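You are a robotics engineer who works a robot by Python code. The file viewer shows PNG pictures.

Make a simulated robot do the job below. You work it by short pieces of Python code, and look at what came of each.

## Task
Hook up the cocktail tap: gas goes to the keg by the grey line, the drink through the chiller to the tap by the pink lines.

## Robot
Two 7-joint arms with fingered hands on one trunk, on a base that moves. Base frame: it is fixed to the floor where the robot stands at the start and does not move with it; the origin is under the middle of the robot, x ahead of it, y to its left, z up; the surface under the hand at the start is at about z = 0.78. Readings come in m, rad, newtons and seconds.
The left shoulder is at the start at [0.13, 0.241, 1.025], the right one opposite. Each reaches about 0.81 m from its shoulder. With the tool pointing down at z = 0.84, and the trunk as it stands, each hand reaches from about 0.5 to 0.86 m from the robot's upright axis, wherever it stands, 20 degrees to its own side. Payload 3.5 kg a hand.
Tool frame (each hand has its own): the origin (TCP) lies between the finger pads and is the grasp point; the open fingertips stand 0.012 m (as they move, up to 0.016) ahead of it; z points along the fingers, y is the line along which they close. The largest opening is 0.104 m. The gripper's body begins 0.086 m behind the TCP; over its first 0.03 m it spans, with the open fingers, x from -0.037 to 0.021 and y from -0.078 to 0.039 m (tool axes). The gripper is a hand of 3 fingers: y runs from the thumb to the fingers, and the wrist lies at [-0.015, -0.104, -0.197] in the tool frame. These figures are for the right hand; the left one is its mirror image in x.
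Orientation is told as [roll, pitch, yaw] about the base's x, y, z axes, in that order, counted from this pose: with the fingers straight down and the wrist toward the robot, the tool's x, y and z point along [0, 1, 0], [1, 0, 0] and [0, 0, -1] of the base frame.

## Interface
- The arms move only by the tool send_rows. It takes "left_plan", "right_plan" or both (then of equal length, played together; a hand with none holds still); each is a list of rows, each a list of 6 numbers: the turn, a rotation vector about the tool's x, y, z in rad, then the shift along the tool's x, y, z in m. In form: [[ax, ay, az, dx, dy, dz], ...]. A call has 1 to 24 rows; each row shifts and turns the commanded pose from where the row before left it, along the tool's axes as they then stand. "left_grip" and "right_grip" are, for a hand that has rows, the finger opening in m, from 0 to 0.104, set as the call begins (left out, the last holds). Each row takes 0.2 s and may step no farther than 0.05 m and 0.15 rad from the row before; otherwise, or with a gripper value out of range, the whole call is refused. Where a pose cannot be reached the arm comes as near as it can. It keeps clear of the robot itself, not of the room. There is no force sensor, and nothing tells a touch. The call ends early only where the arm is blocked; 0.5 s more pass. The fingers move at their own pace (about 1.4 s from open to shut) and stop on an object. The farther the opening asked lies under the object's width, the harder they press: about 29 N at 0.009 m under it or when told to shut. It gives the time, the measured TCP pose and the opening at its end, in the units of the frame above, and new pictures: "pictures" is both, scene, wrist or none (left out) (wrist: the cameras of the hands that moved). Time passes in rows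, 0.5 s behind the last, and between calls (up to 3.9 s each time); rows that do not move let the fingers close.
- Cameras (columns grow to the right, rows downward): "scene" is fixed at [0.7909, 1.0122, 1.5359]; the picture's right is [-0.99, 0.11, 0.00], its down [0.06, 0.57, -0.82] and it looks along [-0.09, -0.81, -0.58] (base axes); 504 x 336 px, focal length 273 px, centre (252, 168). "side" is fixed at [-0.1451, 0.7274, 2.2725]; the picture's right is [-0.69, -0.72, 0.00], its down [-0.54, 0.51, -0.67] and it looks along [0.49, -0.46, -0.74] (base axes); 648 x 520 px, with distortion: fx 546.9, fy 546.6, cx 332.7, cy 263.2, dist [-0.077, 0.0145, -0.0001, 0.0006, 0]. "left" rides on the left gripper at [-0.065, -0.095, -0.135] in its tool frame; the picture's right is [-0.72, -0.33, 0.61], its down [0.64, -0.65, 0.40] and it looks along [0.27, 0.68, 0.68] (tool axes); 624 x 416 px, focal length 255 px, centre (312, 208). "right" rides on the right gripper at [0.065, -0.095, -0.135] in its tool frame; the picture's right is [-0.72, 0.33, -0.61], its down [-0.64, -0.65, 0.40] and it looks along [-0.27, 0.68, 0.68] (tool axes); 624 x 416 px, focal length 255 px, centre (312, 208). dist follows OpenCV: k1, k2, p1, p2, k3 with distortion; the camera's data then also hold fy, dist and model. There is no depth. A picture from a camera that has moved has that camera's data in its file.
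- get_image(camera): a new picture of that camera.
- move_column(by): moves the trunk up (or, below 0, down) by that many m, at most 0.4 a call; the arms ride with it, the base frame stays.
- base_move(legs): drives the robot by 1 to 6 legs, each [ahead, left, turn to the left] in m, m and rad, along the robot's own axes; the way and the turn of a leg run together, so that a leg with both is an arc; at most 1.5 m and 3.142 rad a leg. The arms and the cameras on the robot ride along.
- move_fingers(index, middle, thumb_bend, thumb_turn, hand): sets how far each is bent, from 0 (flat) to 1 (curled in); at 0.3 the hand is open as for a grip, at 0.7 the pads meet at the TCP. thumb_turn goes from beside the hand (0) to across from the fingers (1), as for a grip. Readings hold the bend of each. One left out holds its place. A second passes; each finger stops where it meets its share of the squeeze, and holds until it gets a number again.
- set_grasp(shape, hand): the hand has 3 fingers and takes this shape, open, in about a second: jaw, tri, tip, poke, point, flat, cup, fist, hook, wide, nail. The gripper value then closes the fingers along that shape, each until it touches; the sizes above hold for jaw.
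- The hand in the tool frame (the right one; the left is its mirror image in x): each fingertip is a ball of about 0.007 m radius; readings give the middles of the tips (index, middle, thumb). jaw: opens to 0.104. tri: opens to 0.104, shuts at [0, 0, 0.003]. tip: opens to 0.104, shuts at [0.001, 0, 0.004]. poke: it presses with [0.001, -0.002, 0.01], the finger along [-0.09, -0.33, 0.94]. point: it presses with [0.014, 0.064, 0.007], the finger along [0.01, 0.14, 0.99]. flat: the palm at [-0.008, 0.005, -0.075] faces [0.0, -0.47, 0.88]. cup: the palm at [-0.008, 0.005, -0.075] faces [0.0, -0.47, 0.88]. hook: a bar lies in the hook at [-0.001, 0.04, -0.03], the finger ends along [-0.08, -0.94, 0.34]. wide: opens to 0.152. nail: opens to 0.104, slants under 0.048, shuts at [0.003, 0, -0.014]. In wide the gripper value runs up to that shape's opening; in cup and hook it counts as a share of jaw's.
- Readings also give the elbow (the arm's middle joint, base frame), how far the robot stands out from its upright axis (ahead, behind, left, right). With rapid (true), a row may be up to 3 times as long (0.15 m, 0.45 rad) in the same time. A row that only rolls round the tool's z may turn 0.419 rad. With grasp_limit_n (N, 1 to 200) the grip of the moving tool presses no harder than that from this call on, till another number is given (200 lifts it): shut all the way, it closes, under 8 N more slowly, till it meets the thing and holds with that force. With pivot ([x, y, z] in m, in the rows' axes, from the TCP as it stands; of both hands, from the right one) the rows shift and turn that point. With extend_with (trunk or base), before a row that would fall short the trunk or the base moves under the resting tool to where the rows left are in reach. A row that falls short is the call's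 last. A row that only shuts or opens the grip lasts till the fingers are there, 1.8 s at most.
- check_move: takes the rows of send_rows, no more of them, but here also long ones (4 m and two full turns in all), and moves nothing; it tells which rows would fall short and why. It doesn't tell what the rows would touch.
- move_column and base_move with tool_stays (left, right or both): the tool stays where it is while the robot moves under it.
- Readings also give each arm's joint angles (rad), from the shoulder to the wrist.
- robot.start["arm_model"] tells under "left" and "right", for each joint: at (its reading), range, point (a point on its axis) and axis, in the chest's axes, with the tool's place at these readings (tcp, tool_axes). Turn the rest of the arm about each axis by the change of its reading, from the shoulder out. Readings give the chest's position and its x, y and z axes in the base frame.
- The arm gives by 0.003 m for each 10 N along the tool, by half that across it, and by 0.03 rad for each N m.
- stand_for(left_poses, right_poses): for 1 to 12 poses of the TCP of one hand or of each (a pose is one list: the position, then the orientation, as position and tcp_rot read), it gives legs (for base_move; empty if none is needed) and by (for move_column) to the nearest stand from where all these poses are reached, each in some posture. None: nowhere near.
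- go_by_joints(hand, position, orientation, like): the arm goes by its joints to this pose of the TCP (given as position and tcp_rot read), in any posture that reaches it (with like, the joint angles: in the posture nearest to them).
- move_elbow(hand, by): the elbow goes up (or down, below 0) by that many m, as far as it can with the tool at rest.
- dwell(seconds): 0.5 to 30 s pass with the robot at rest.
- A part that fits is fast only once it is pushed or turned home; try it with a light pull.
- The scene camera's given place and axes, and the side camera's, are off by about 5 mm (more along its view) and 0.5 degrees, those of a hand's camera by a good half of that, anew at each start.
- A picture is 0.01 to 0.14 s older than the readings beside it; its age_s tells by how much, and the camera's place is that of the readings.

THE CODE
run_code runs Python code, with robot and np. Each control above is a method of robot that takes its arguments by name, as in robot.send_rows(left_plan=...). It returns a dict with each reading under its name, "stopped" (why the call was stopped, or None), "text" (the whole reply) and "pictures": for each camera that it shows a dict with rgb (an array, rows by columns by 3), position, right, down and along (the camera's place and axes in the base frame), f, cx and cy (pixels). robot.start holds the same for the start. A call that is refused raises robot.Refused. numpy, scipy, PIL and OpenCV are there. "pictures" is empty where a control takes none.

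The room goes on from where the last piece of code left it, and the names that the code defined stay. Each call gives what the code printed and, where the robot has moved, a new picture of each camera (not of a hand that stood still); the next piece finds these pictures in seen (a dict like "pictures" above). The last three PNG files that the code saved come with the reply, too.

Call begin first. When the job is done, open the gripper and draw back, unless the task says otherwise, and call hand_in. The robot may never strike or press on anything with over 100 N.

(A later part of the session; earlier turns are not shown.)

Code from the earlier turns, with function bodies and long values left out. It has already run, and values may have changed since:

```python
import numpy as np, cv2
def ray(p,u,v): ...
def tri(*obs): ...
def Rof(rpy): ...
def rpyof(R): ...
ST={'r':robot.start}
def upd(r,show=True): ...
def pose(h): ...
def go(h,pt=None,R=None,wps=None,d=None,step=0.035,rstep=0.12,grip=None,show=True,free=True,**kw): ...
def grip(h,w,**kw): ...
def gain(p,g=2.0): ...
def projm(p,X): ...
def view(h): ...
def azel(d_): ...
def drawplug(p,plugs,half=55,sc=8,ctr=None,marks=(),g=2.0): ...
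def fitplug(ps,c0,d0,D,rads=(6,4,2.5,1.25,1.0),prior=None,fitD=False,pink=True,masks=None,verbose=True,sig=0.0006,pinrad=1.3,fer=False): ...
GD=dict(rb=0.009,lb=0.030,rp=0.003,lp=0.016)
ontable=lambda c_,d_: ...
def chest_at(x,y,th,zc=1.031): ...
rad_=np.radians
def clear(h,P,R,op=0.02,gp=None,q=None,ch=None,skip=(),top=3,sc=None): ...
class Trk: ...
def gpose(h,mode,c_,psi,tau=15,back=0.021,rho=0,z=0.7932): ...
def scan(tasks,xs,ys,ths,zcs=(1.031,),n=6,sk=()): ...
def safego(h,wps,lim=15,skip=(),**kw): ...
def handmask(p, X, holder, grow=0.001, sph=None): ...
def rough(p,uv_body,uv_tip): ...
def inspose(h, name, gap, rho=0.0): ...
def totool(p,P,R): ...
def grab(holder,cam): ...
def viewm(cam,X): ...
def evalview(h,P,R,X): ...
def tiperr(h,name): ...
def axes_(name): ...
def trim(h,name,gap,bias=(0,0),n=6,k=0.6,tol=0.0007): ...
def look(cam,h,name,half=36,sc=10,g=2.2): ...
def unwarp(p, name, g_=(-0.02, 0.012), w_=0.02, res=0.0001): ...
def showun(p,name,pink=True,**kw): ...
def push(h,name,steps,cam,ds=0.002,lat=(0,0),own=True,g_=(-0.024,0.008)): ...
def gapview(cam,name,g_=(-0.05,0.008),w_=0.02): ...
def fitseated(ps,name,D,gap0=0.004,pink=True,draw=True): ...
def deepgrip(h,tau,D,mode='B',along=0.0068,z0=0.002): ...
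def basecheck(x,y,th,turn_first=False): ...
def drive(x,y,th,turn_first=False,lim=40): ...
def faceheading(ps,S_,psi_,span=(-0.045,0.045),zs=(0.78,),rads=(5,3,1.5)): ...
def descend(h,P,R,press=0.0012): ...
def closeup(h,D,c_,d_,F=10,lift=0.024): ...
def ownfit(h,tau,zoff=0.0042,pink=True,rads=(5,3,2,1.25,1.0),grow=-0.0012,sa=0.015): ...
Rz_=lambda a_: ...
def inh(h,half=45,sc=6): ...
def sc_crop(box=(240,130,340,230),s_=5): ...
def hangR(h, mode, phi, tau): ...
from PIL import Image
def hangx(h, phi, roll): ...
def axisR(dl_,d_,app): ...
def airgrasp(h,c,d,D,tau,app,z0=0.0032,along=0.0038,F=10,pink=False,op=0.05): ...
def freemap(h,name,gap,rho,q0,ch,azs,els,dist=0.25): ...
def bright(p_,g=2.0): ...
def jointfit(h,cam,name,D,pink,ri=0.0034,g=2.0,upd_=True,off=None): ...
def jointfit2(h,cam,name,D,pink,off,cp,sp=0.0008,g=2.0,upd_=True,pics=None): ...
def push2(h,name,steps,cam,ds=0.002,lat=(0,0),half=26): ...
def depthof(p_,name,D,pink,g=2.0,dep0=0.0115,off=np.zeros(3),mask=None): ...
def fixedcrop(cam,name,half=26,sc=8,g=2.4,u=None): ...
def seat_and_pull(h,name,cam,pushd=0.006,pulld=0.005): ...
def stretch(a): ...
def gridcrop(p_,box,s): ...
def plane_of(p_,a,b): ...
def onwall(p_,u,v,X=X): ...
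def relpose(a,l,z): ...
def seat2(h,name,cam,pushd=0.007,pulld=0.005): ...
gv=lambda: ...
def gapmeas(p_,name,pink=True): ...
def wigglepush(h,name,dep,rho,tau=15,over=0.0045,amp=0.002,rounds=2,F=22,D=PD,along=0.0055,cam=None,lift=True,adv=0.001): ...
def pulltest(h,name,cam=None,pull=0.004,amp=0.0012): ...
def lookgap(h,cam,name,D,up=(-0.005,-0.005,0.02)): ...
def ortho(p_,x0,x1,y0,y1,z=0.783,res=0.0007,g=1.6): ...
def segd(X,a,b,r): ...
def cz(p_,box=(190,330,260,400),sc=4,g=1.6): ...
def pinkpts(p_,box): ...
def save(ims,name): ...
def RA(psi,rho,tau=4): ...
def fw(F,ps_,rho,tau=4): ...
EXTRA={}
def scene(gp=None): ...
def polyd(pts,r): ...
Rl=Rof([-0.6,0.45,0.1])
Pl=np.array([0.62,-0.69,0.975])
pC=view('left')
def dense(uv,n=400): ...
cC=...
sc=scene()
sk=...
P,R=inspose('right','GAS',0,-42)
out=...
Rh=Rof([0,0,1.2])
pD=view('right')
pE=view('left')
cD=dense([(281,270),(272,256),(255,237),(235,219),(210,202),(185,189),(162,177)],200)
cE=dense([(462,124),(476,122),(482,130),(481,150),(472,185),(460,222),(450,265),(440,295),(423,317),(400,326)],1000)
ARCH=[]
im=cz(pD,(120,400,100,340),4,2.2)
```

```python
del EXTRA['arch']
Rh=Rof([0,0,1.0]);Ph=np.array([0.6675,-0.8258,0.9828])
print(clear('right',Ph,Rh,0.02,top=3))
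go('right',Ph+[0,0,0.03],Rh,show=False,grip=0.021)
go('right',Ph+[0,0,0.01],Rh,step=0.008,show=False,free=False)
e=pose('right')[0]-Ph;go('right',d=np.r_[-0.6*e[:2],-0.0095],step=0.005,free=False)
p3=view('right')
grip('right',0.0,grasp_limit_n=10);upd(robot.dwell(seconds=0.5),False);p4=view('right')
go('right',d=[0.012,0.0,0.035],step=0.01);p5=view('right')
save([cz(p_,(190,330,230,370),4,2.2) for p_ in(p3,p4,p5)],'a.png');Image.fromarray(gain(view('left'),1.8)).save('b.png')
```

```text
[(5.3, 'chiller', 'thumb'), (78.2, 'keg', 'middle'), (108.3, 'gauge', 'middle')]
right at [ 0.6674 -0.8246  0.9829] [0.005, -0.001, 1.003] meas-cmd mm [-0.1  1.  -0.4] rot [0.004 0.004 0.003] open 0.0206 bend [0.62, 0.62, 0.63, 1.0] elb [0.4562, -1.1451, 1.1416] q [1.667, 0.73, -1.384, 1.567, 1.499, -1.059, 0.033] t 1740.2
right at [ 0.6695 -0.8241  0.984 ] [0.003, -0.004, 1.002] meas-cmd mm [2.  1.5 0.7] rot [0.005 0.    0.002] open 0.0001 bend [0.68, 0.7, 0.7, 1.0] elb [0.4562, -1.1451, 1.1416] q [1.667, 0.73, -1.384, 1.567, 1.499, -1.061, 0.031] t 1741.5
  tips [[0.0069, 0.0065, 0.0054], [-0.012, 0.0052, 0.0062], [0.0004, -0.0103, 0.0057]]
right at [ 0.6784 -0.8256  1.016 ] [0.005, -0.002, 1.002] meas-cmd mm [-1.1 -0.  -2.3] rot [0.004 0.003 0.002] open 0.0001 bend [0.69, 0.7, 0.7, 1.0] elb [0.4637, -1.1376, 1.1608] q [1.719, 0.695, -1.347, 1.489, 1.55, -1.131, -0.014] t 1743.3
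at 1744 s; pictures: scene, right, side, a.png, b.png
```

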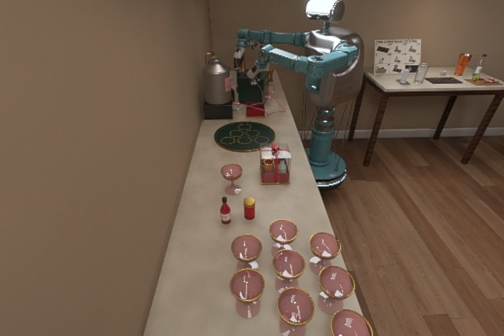

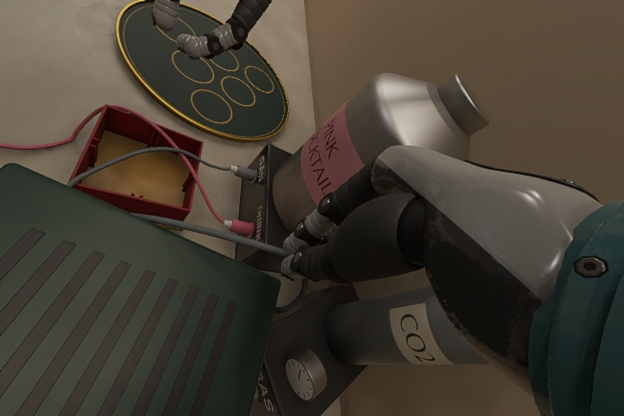

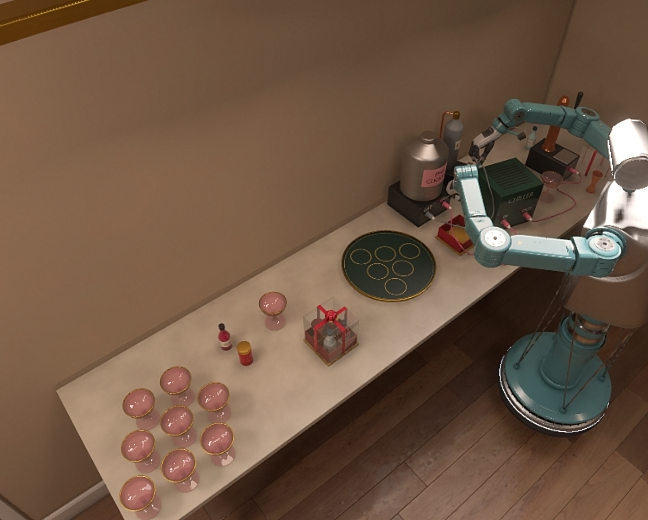

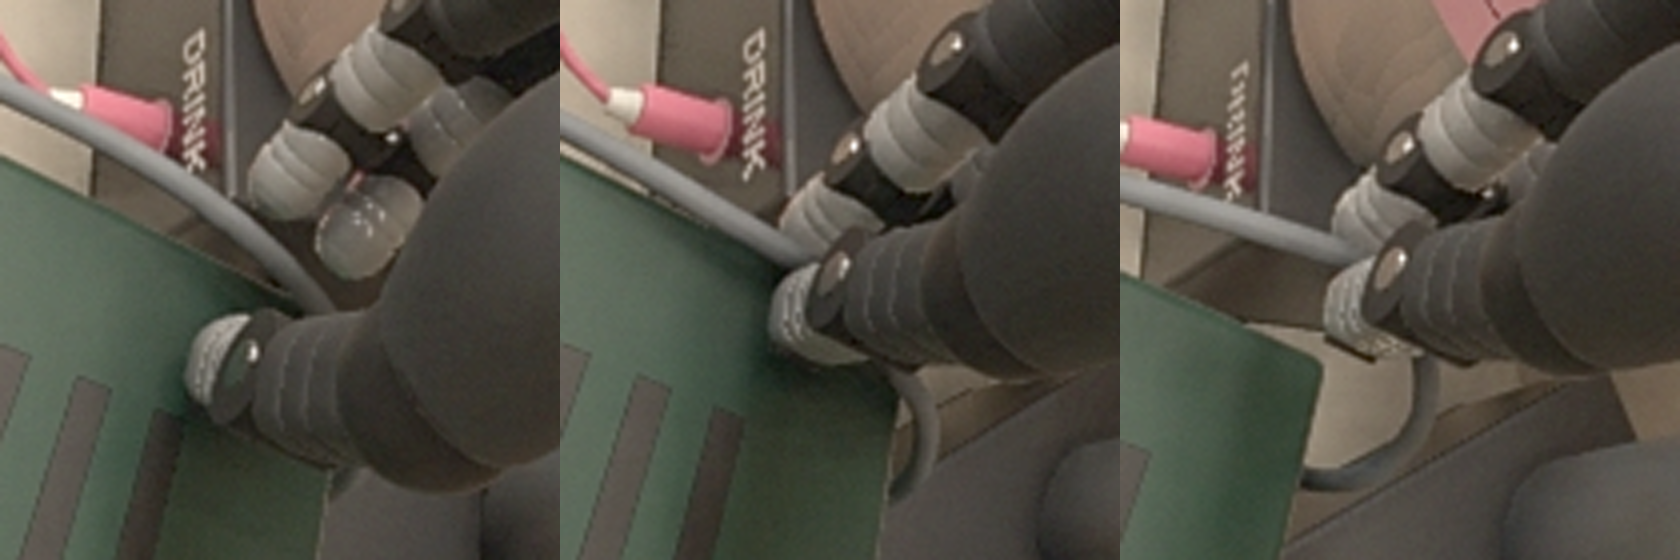

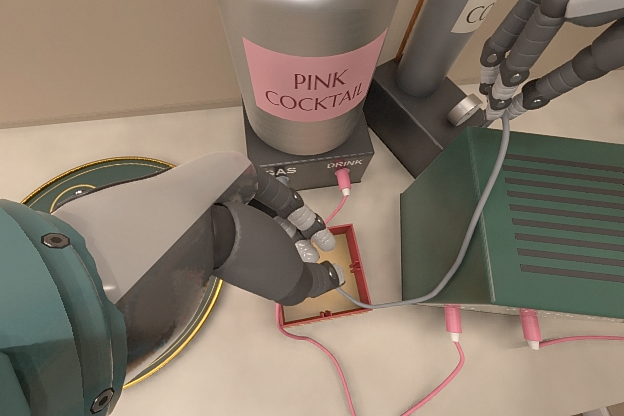

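```python
wps=[(np.array([0.715,-0.815,1.015]),Rof([0,0,0.55])),(np.array([0.738,-0.815,0.995]),Rof([0,0,0.15])),(np.array([0.742,-0.822,0.96]),Rof([0,0,0.0]))]
safego('right',wps,lim=15,step=0.015,rstep=0.1)
pr=view('right');pl=view('left');save([gain(pr,2.2),gain(pl,1.8)],'a.png')
```

```text
seg 0 ikerr 0.0000 margin 0.84 q [ 1.77  0.6  -1.43  1.44  1.26 -1.17  0.54] [(38.9, 'chiller', 'thumb'), (45.9, 'keg', 'index')] other 165
 seg 1 ikerr 0.0000 margin 0.72 q [ 1.77  0.49 -1.49  1.36  1.05 -1.28  0.98] [(36.6, 'chiller', 'thumb'), (37.3, 'keg', 'index')] other 132
 seg 2 ikerr 0.0000 margin 0.70 q [ 1.72  0.47 -1.53  1.35  0.96 -1.31  1.15] [(19.0, 'chiller', 'thumb'), (35.5, 'bottle', 'middle')] other 129
right at [ 0.7438 -0.8226  0.9615] [-0.001, -0.004, 0.0] meas-cmd mm [ 1.8 -0.6  1.5] rot [-0.001 -0.004 -0.   ] open 0.0001 bend [0.69, 0.71, 0.7, 1.0] elb [0.4805, -1.0706, 1.155] q [1.733, 0.471, -1.557, 1.351, 0.976, -1.29, 1.162] t 1749.2
at 1750 s; pictures: scene, right, side, a.png
```

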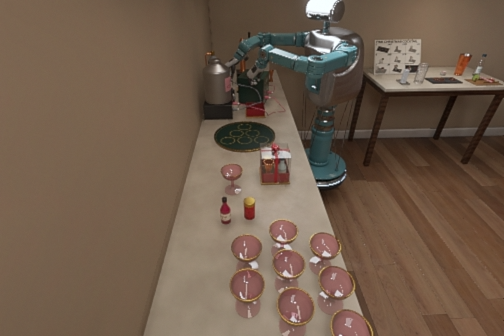

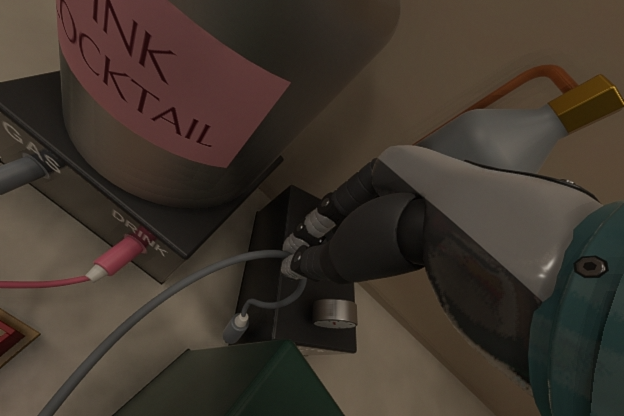

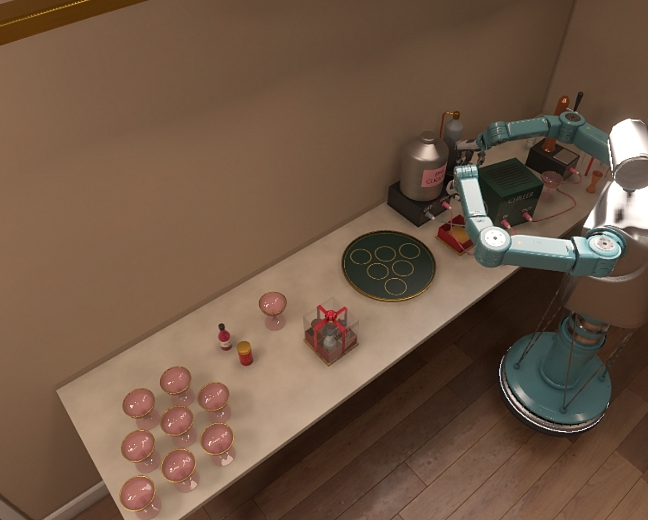

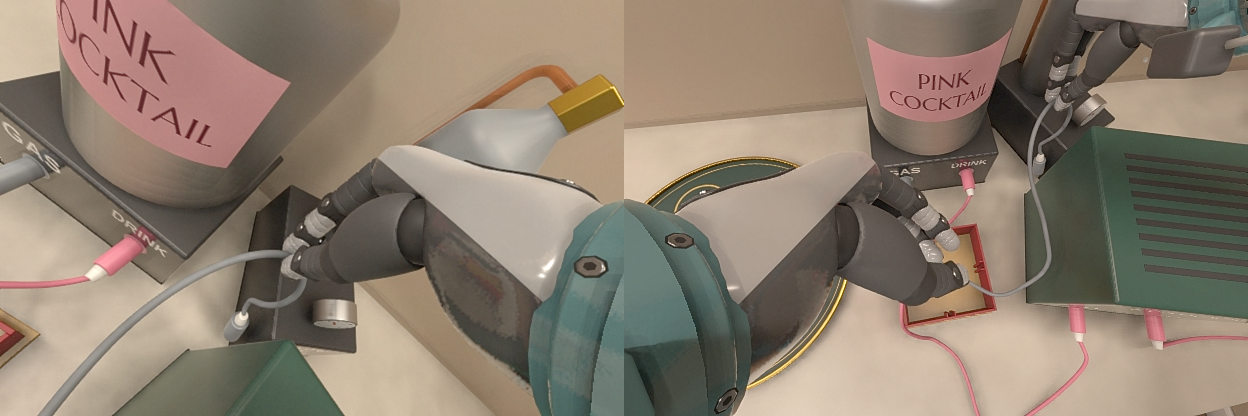

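```python
print(tri((pr,235,328),(pl,414,165)),tri((pr,241,318),(pl,416,155)))
c1=dense([(283,254),(255,255),(215,267),(165,295),(115,337),(75,380),(48,412)],200)
c2=dense([(427,104),(416,120),(406,145),(406,175),(416,215),(426,250),(421,275),(400,290),(375,294),(345,284)],1000)
for uv in c1[::20]:
    o,d=ray(pr,*uv);X=o+np.linspace(0.10,0.40,900)[:,None]*d
    dE=np.linalg.norm(projm(pl,X)[:,None]-c2[None],axis=2).min(1);j=np.argmin(dE);print(np.round(X[j],3),round(dE[j],1))
save([cz(pr,(240,380,190,370),5,2.4),cz(pl,(80,220,360,500),5,2.0)],'a.png')
```

```text
(array([ 0.7244, -0.8518,  0.8182]), [0.0006, 0.0006]) (array([ 0.7262, -0.8416,  0.8493]), [0.0011, 0.0011])
[ 0.742 -0.812  0.951] 1.6
[ 0.724 -0.793  0.958] 0.0
[ 0.714 -0.783  0.95 ] 0.0
[ 0.703 -0.776  0.942] 0.0
[ 0.69  -0.77   0.938] 0.0
[ 0.678 -0.766  0.935] 0.1
[ 0.667 -0.764  0.933] 0.1
[ 0.657 -0.763  0.931] 0.1
[ 0.648 -0.762  0.928] 0.1
[ 0.639 -0.762  0.926] 0.0
at 1750 s; pictures: a.png
```

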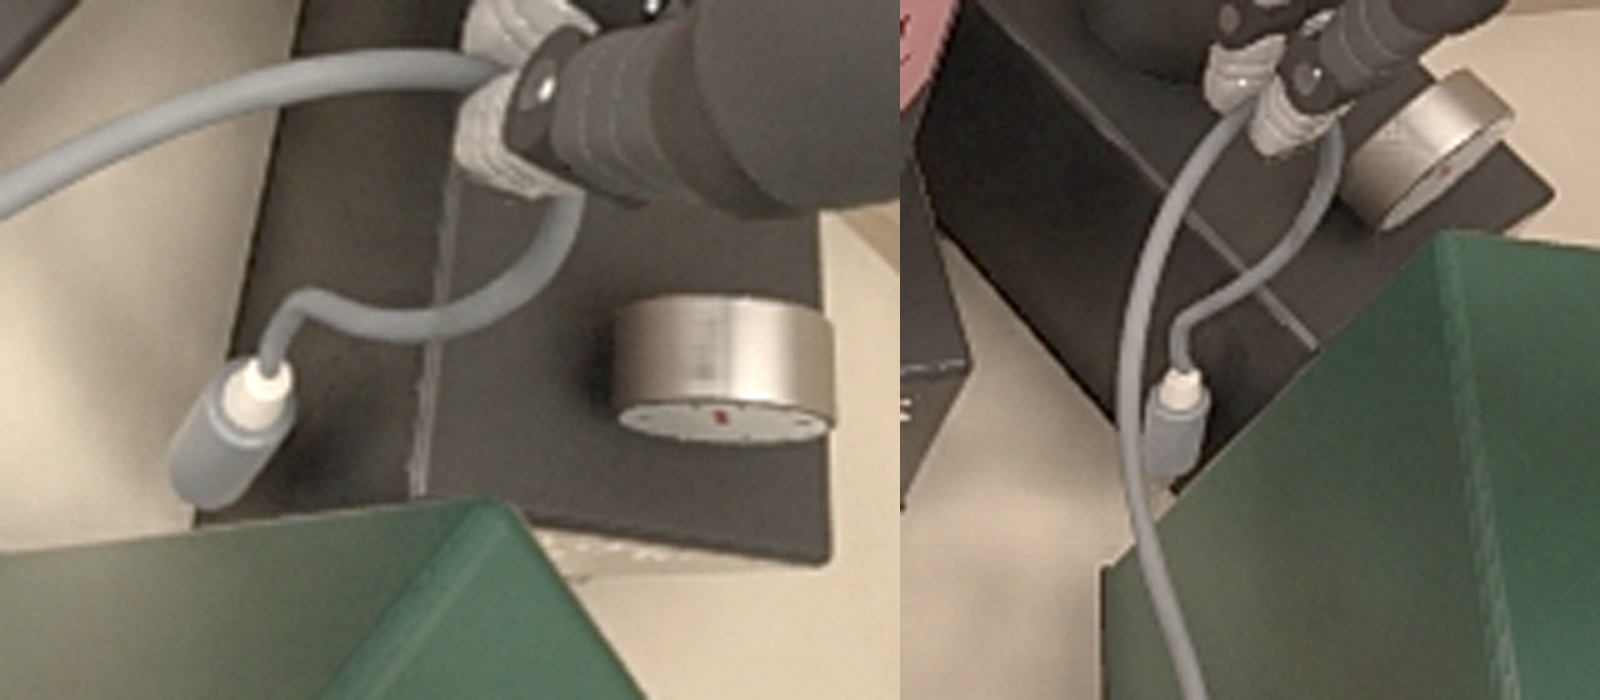

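```python
wps=[(np.array([0.735,-0.865,0.968]),Rof([0,0,0.0])),(np.array([0.722,-0.90,0.968]),Rof([0,0,0.0])),(np.array([0.712,-0.94,0.968]),Rof([0,0,0.1]))]
safego('right',wps,lim=13,step=0.012,rstep=0.1)
pr=view('right');pl=view('left');save([gain(pr,2.2),gain(pl,1.8)],'a.png');print(ST['r']['right_fingertips'])
```

```text
seg 0 ikerr 0.0000 margin 0.71 q [ 1.74  0.61 -1.55  1.48  0.99 -1.3   1.14] [(17.8, 'chiller', 'thumb'), (28.7, 'bottle', 'middle')] other 143
 seg 1 ikerr 0.0000 margin 0.71 q [ 1.74  0.73 -1.55  1.6   0.99 -1.3   1.14] [(24.6, 'chiller', 'thumb'), (38.4, 'bottle', 'middle'), (46.6, 'gauge', 'index')] other 182
 seg 2 ikerr 0.0000 margin 0.74 q [ 1.73  0.88 -1.53  1.69  1.04 -1.21  0.99] [(26.1, 'chiller', 'thumb'), (48.9, 'gauge', 'index')] other 210
right at [ 0.7107 -0.9394  0.9685] [0.0, -0.001, 0.099] meas-cmd mm [-1.3  0.6  0.5] rot [ 0.    -0.001 -0.001] open 0.0001 bend [0.69, 0.71, 0.7, 1.0] elb [0.434, -1.1836, 1.1536] q [1.74, 0.888, -1.538, 1.695, 1.044, -1.218, 0.998] t 1757.1
[[0.0076, 0.0045, 0.0047], [-0.0112, 0.0023, 0.005], [0.0006, -0.0072, 0.0045]]
at 1758 s; pictures: scene, right, side, a.png
```

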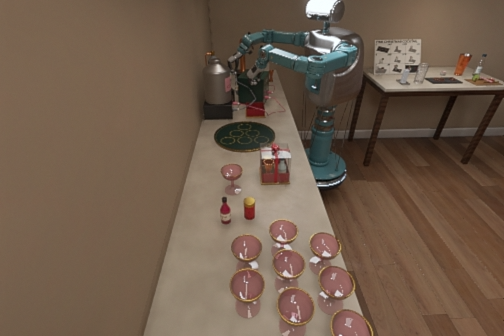

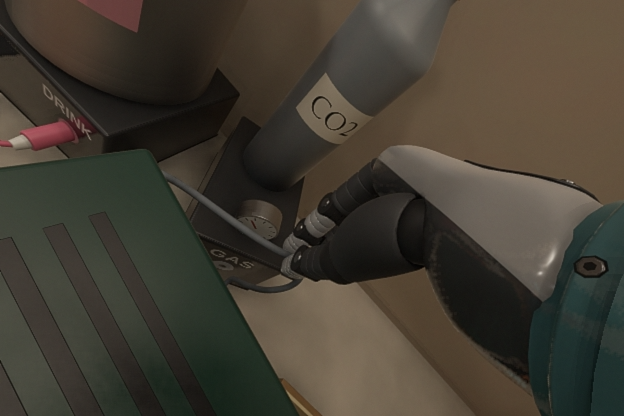

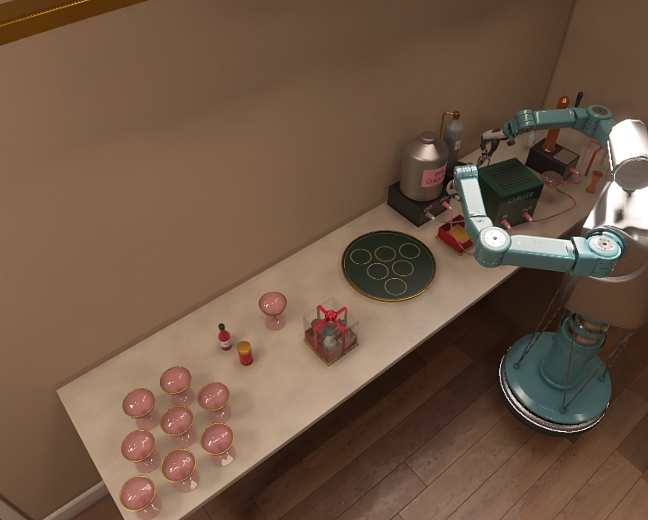

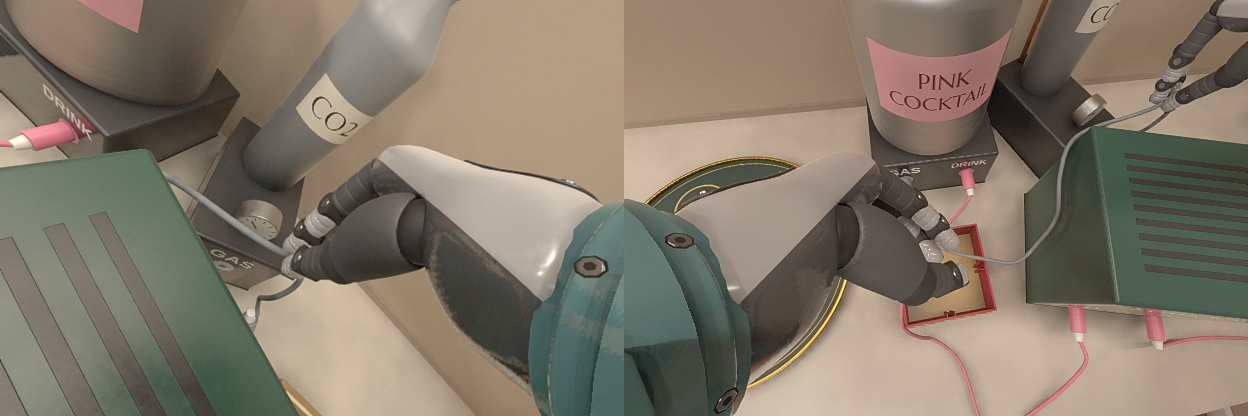

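```python
wps=[(np.array([0.735,-0.99,0.966]),Rof([0,0,0.35])),(np.array([0.785,-1.02,0.962]),Rof([0,0,0.6]))]
safego('right',wps,lim=13,step=0.008,rstep=0.06)
upd(robot.dwell(seconds=1.0),False)
pr=view('right');pl=view('left');save([gain(pr,2.2),gain(pl,1.8)],'a.png');print(ST['r']['right_fingertips'])
```

```text
seg 0 ikerr 0.0001 margin 0.86 q [ 1.71  0.98 -1.5   1.53  1.27 -1.02  0.47] [(41.4, 'chiller', 'thumb'), (55.8, 'gauge', 'index')] other 264
 seg 1 ikerr 0.0002 margin 1.00 q [ 1.65  0.85 -1.39  1.07  1.6  -1.01 -0.22] [(68.5, 'gauge', 'index'), (78.5, 'bottle', 'index'), (84.5, 'wall', 'middle')] other 334
right at [ 0.7841 -1.0201  0.9621] [0.004, 0.001, 0.597] meas-cmd mm [-0.9 -0.1  0.1] rot [ 0.003  0.003 -0.003] open 0.0001 bend [0.69, 0.71, 0.7, 1.0] elb [0.4444, -1.1746, 1.1413] q [1.653, 0.848, -1.389, 1.063, 1.6, -1.012, -0.223] t 1765.4
[[0.0076, 0.0045, 0.0047], [-0.0112, 0.0023, 0.005], [0.0029, -0.0068, 0.0054]]
at 1767 s; pictures: scene, right, side, a.png
```

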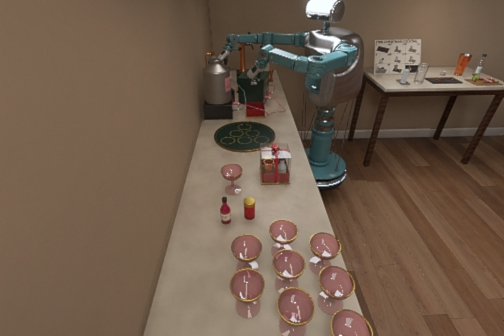

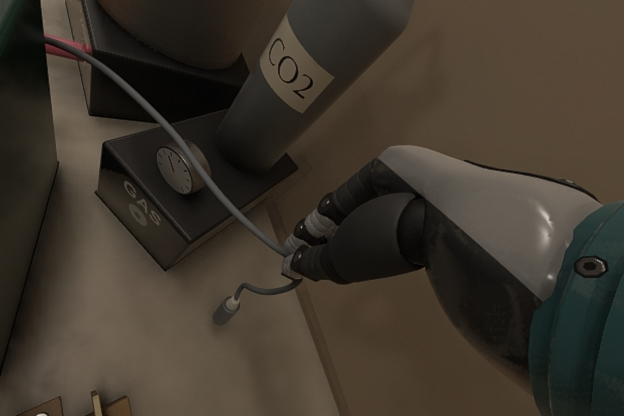

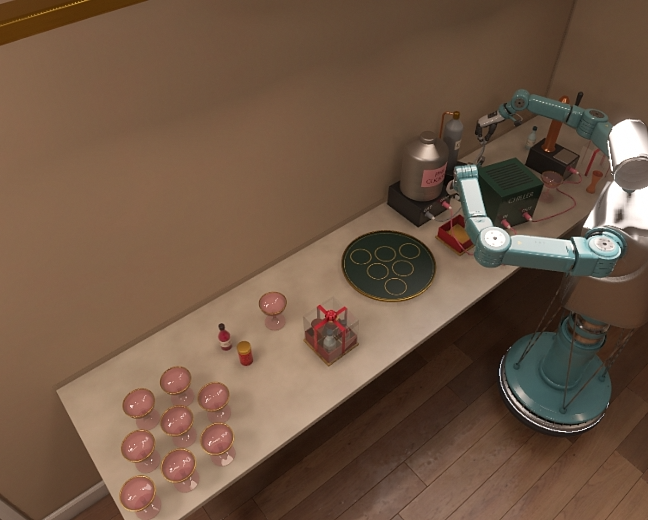

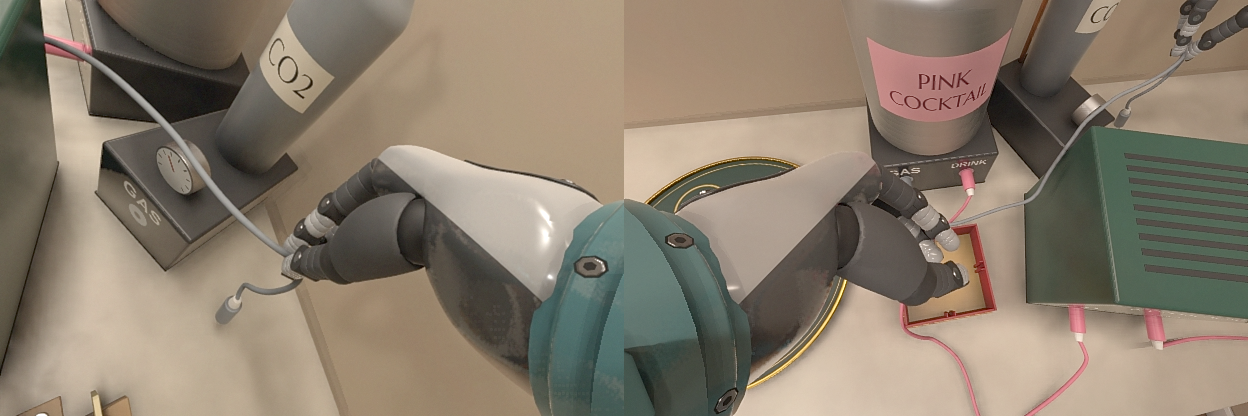

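```python
print(tri((pr,226,312),(pl,497,118)),tri((pr,234,300),(pl,501,111)))
go('left',d=[0.0,0.07,0.0],show=False);pl2=view('left')
save([cz(pl2,(100,330,260,520),4,1.8)],'a.png')
```

```text
(array([ 0.7812, -1.0373,  0.8221]), [0.0002, 0.0002]) (array([ 0.7832, -1.0295,  0.8416]), [0.0011, 0.0011])
at 1769 s; pictures: scene, left, side, a.png
```

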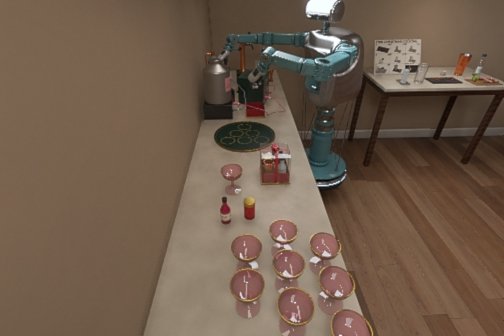

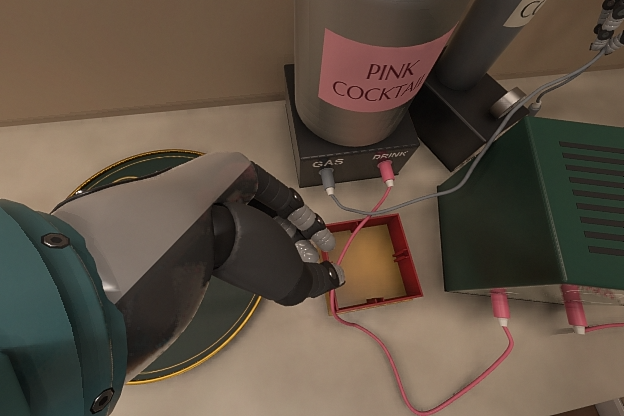

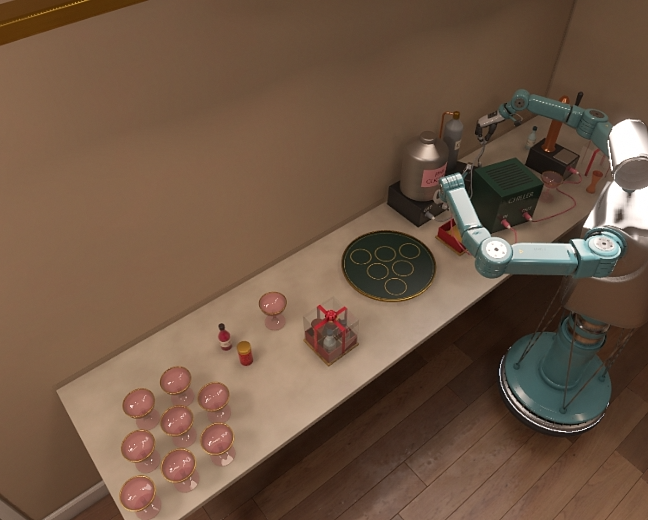

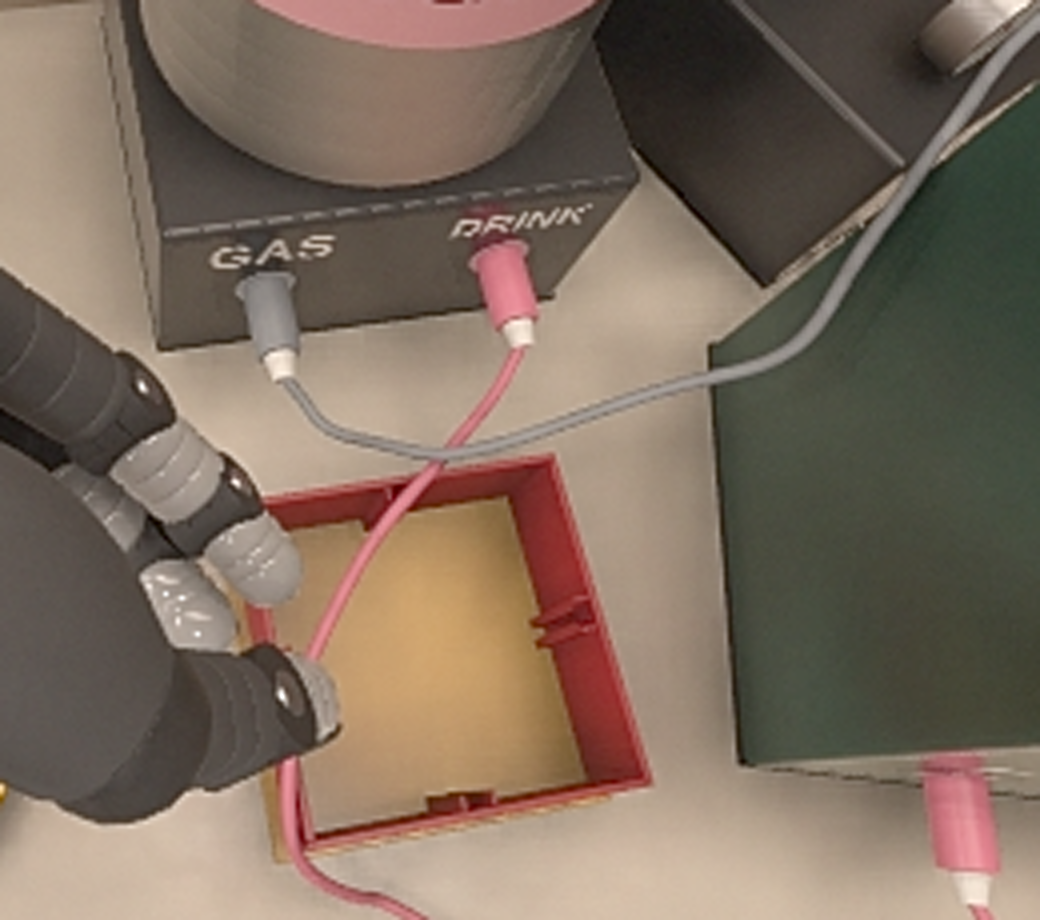

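```python
Rw=Rof([0,0,0.6])
wps=[(np.array([0.822,-1.033,0.962]),Rw),(np.array([0.822,-1.033,0.948]),Rw)]
safego('right',wps,lim=13,step=0.007)
pr0=view('right')
wps=[(np.array([0.80,-1.042,0.940]),Rw),(np.array([0.778,-1.05,0.918]),Rw),(np.array([0.768,-1.052,0.893]),Rw)]
safego('right',wps,lim=13,step=0.007)
pr=view('right');pl=view('left');save([gain(pr0,2.2),gain(pr,2.2),gain(pl,1.8)],'a.png');print(ST['r']['right_fingertips'])
```

```text
seg 0 ikerr 0.0003 margin 0.64 q [ 1.67  0.67 -1.34  0.67  1.67 -1.05 -0.48] [(46.8, 'wall', 'middle'), (82.6, 'bottle', 'index')] other 371
 seg 1 ikerr 0.0000 margin 0.63 q [ 1.64  0.67 -1.34  0.67  1.68 -1.03 -0.49] [(46.8, 'wall', 'middle'), (86.8, 'bottle', 'index')] other 371
right at [ 0.8227 -1.0317  0.9484] [0.002, -0.001, 0.595] meas-cmd mm [0.7 1.3 0.4] rot [ 0.002  0.    -0.005] open 0.0001 bend [0.69, 0.71, 0.7, 1.0] elb [0.4661, -1.1246, 1.1402] q [1.642, 0.661, -1.326, 0.651, 1.667, -1.037, -0.49] t 1771.5
 seg 0 ikerr 0.0001 margin 0.76 q [ 1.6   0.8  -1.34  0.9   1.64 -1.   -0.38] [(57.4, 'wall', 'middle'), (91.2, 'tower', 'forearm'), (92.2, 'bottle', 'index')] other 371
 seg 1 ikerr 0.0001 margin 0.96 q [ 1.54  0.91 -1.35  1.07  1.62 -0.94 -0.31] [(74.0, 'tower', 'forearm'), (78.9, 'wall', 'middle'), (81.2, 'gasstand', 'index')] other 371
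 seg 2 ikerr 0.0000 margin 1.06 q [ 1.48  0.94 -1.36  1.12  1.61 -0.88 -0.29] [(67.2, 'chiller', 'camera'), (68.9, 'gasstand', 'index'), (71.8, 'tower', 'forearm')] other 371
right at [ 0.7686 -1.0525  0.8911] [0.002, -0.002, 0.604] meas-cmd mm [ 0.6 -0.5 -1.9] rot [ 0.003 -0.001  0.004] open 0.0001 bend [0.69, 0.71, 0.7, 1.0] elb [0.4233, -1.1989, 1.1166] q [1.517, 0.942, -1.414, 1.119, 1.648, -0.866, -0.307] t 1774.9
[[0.0076, 0.0045, 0.0047], [-0.0112, 0.0023, 0.005], [0.0029, -0.0068, 0.0054]]
at 1775 s; pictures: scene, right, side, a.png
```

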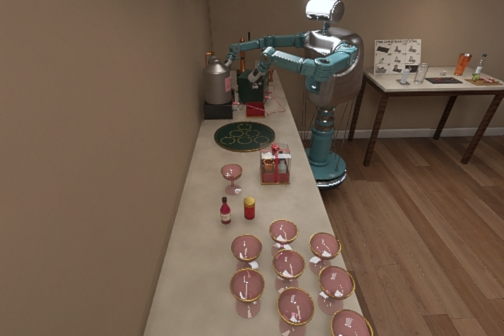

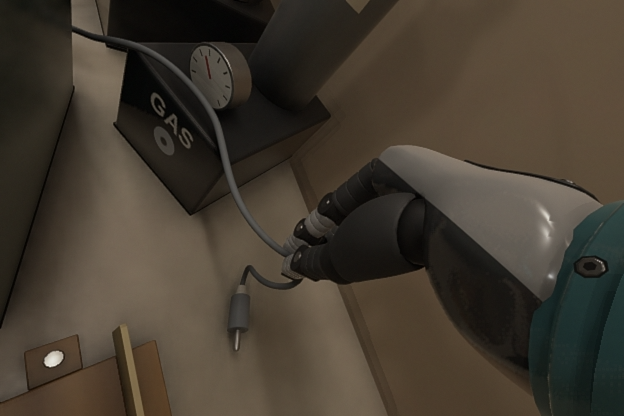

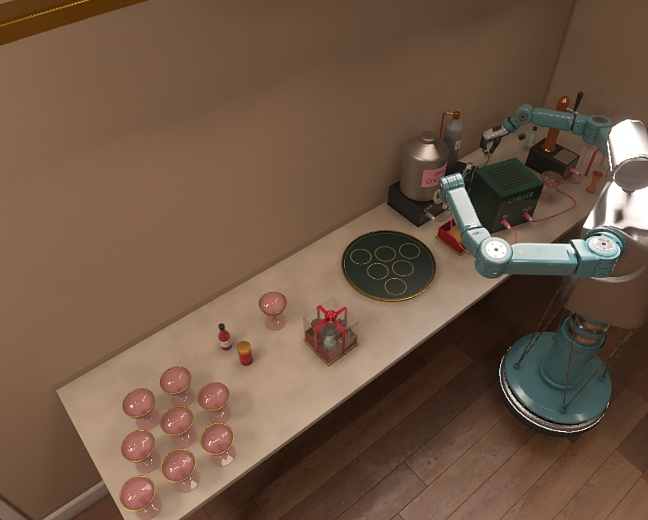

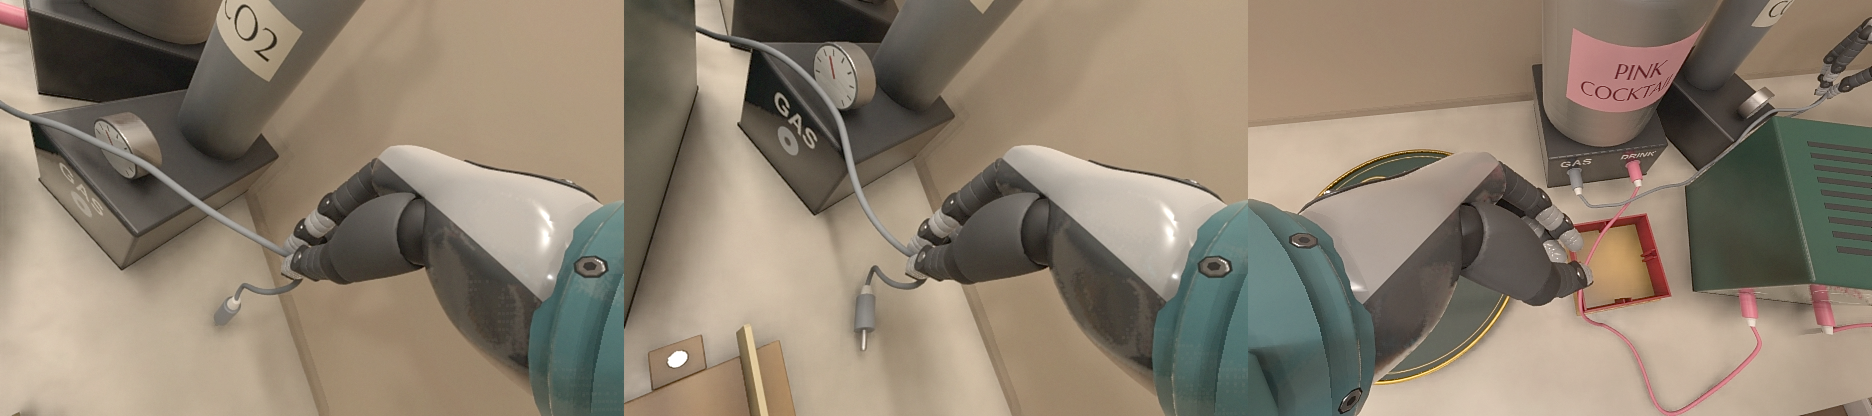

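```python
c_,d_=rough(pr,(238,312),(236,348));print(c_,np.degrees(azel(d_)))
c_,d_,_=fitplug([bright(pr,2)],c_,d_,GD,prior=ontable,fer=True,pink=False,masks=[handmask(pr,c_,'right')])
save([drawplug(pr,[(c_,d_,GD)],half=45,sc=8,g=2.4),ortho(pr,0.66,0.90,-1.18,-0.92,z=0.789,res=0.0004,g=2.2)],'a.png')
```

```text
[ 0.76   -1.0726  0.789 ] [-115.9927    0.    ]
plug c [ 0.762  -1.0749  0.7888] az/el deg [-116.3    0.1] n [(52, 11)] med px 0.22
at 1775 s; pictures: a.png
```

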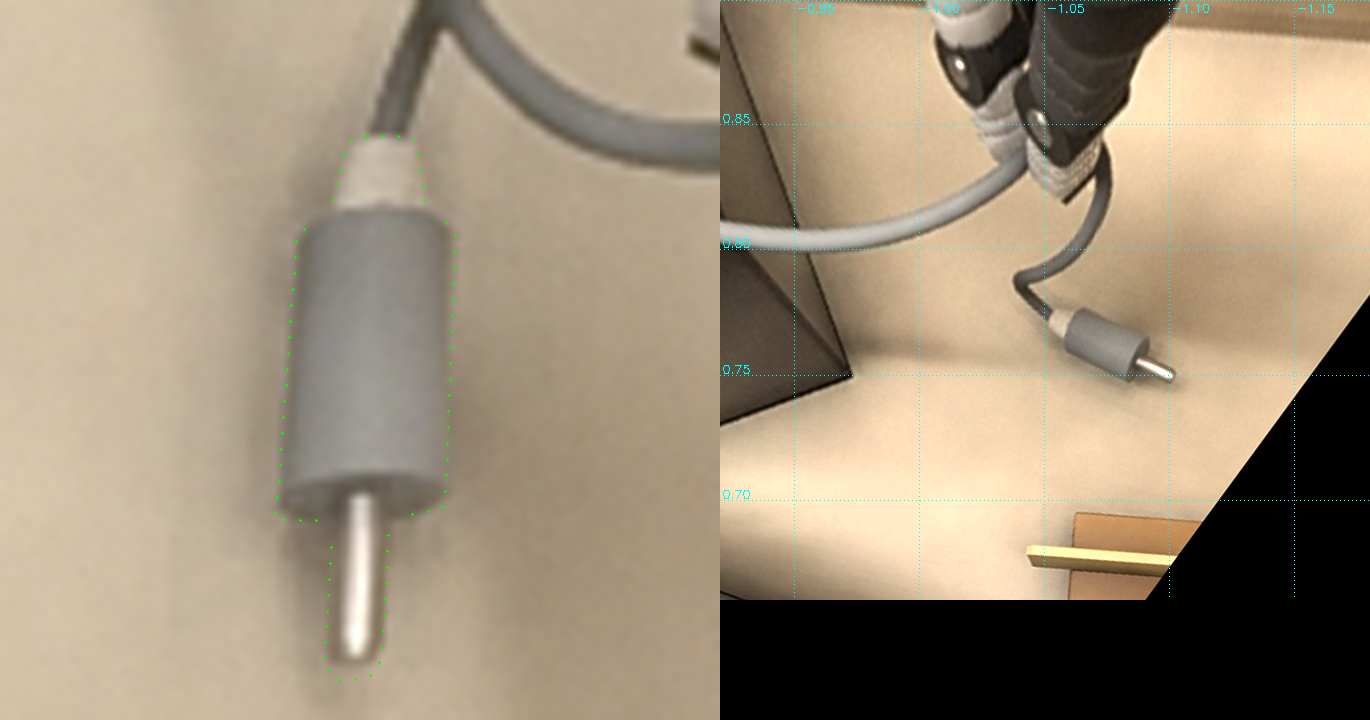

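```python
wps=[(np.array([0.812,-1.062,0.885]),Rof([0,0,0.75]))]
safego('right',wps,lim=13,step=0.007)
pr=view('right');pl=view('left')
save([gain(pr,2.2),ortho(pr,0.66,0.90,-1.18,-0.92,z=0.789,res=0.0004,g=2.2),gain(pl,1.8)],'a.png')
```

```text
seg 0 ikerr 0.0011 margin 0.36 q [ 1.55  0.61 -1.27  0.4   1.84 -1.05 -0.92] [(57.4, 'wall', 'middle'), (74.7, 'gasstand', 'index'), (75.1, 'chiller', 'camera')] other 371
right at [ 0.8132 -1.0611  0.8849] [0.0, 0.0, 0.752] meas-cmd mm [ 1.2  0.9 -0.1] rot [ 0.    -0.     0.002] open 0.0001 bend [0.69, 0.71, 0.7, 1.0] elb [0.4747, -1.096, 1.1163] q [1.553, 0.557, -1.26, 0.298, 1.848, -1.072, -0.983] t 1777.3
at 1778 s; pictures: scene, right, side, a.png
```

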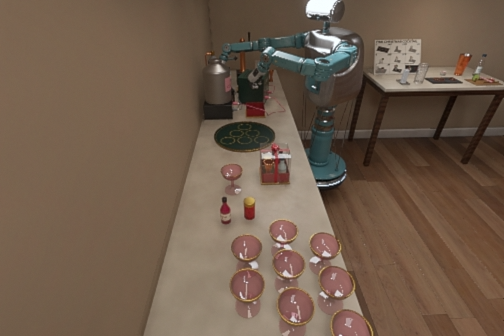

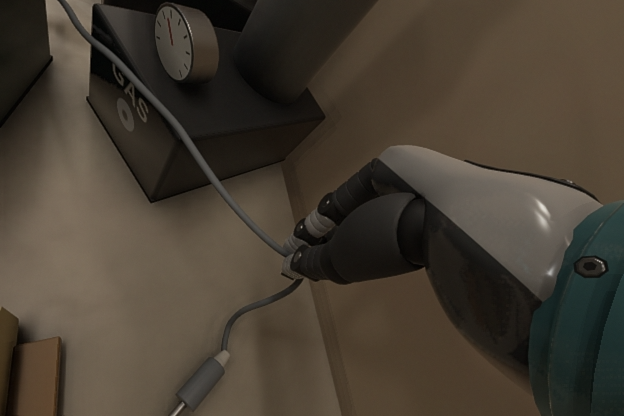

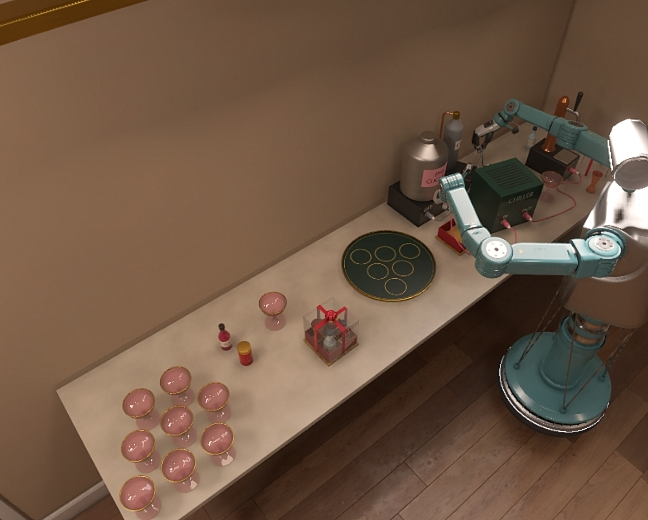

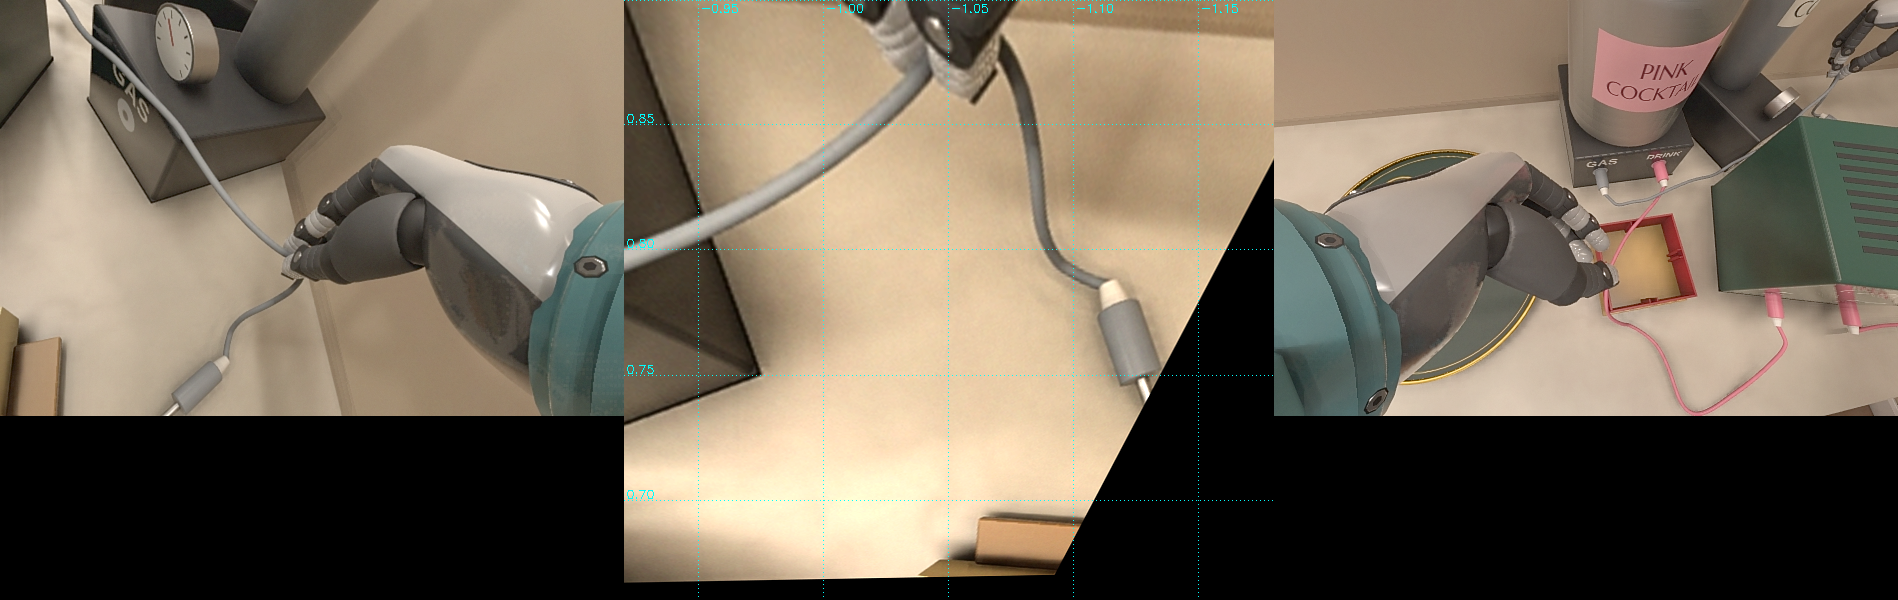

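```python
wps=[(np.array([0.785,-1.04,0.868]),Rof([0,0.1,0.55])),(np.array([0.762,-1.028,0.848]),Rof([0,0.2,0.45]))]
if safego('right',wps,lim=13,step=0.008):
    p3=view('right')
    grip('right',0.02);upd(robot.dwell(seconds=0.5),False);p4=view('right')
    safego('right',[(np.array([0.775,-1.045,0.90]),Rof([0,0.1,0.5])),(np.array([0.80,-1.10,0.93]),Rof([0,0.0,0.4]))],lim=13,step=0.015)
    pr=view('right')
    save([gain(p3,2.2),gain(p4,2.2),ortho(pr,0.66,0.90,-1.18,-0.92,z=0.789,res=0.0004,g=2.2)],'a.png')
```

```text
seg 0 ikerr 0.0005 margin 0.57 q [ 1.52  0.76 -1.42  0.87  1.61 -0.94 -0.3 ] [(56.4, 'gasstand', 'index'), (59.4, 'chiller', 'camera'), (64.6, 'wall', 'middle')] other 371
 seg 1 ikerr 0.0001 margin 0.90 q [ 1.52  0.76 -1.49  0.98  1.5  -0.97 -0.04] [(35.1, 'gasstand', 'index'), (40.4, 'chiller', 'camera')] other 371
right at [ 0.7623 -1.0276  0.8486] [-0.005, 0.202, 0.455] meas-cmd mm [0.3 0.4 0.6] rot [-0.005 -0.     0.006] open 0.0001 bend [0.69, 0.71, 0.7, 1.0] elb [0.4497, -1.1516, 1.1128] q [1.545, 0.761, -1.548, 0.974, 1.531, -0.956, -0.045] t 1780.7
right at [ 0.7619 -1.0277  0.8478] [-0.005, 0.202, 0.455] meas-cmd mm [-0.2  0.2 -0.4] rot [-0.004 -0.     0.004] open 0.021 bend [0.62, 0.62, 0.62, 1.0] elb [0.4497, -1.1516, 1.1128] q [1.543, 0.759, -1.546, 0.972, 1.532, -0.956, -0.047] t 1781.9
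  tips [[0.0056, 0.0162, 0.0044], [-0.0111, 0.0174, 0.0041], [0.0, -0.0186, 0.0023]]
 seg 0 ikerr 0.0000 margin 0.97 q [ 1.59  0.85 -1.48  1.03  1.58 -0.96 -0.15] [(44.2, 'gasstand', 'index'), (54.2, 'chiller', 'camera')] other 371
 seg 1 ikerr 0.0000 margin 0.89 q [ 1.61  0.9  -1.42  0.92  1.61 -0.92 -0.22] [(59.3, 'wall', 'middle'), (66.8, 'tower', 'forearm')] other 371
right at [ 0.7992 -1.1009  0.9315] [-0.001, 0.005, 0.4] meas-cmd mm [-0.8 -0.9  1.5] rot [-0.003  0.004  0.   ] open 0.0213 bend [0.62, 0.62, 0.62, 1.0] elb [0.4295, -1.1868, 1.1374] q [1.623, 0.895, -1.443, 0.922, 1.62, -0.927, -0.22] t 1784.7
at 1785 s; pictures: scene, right, side, a.png
```

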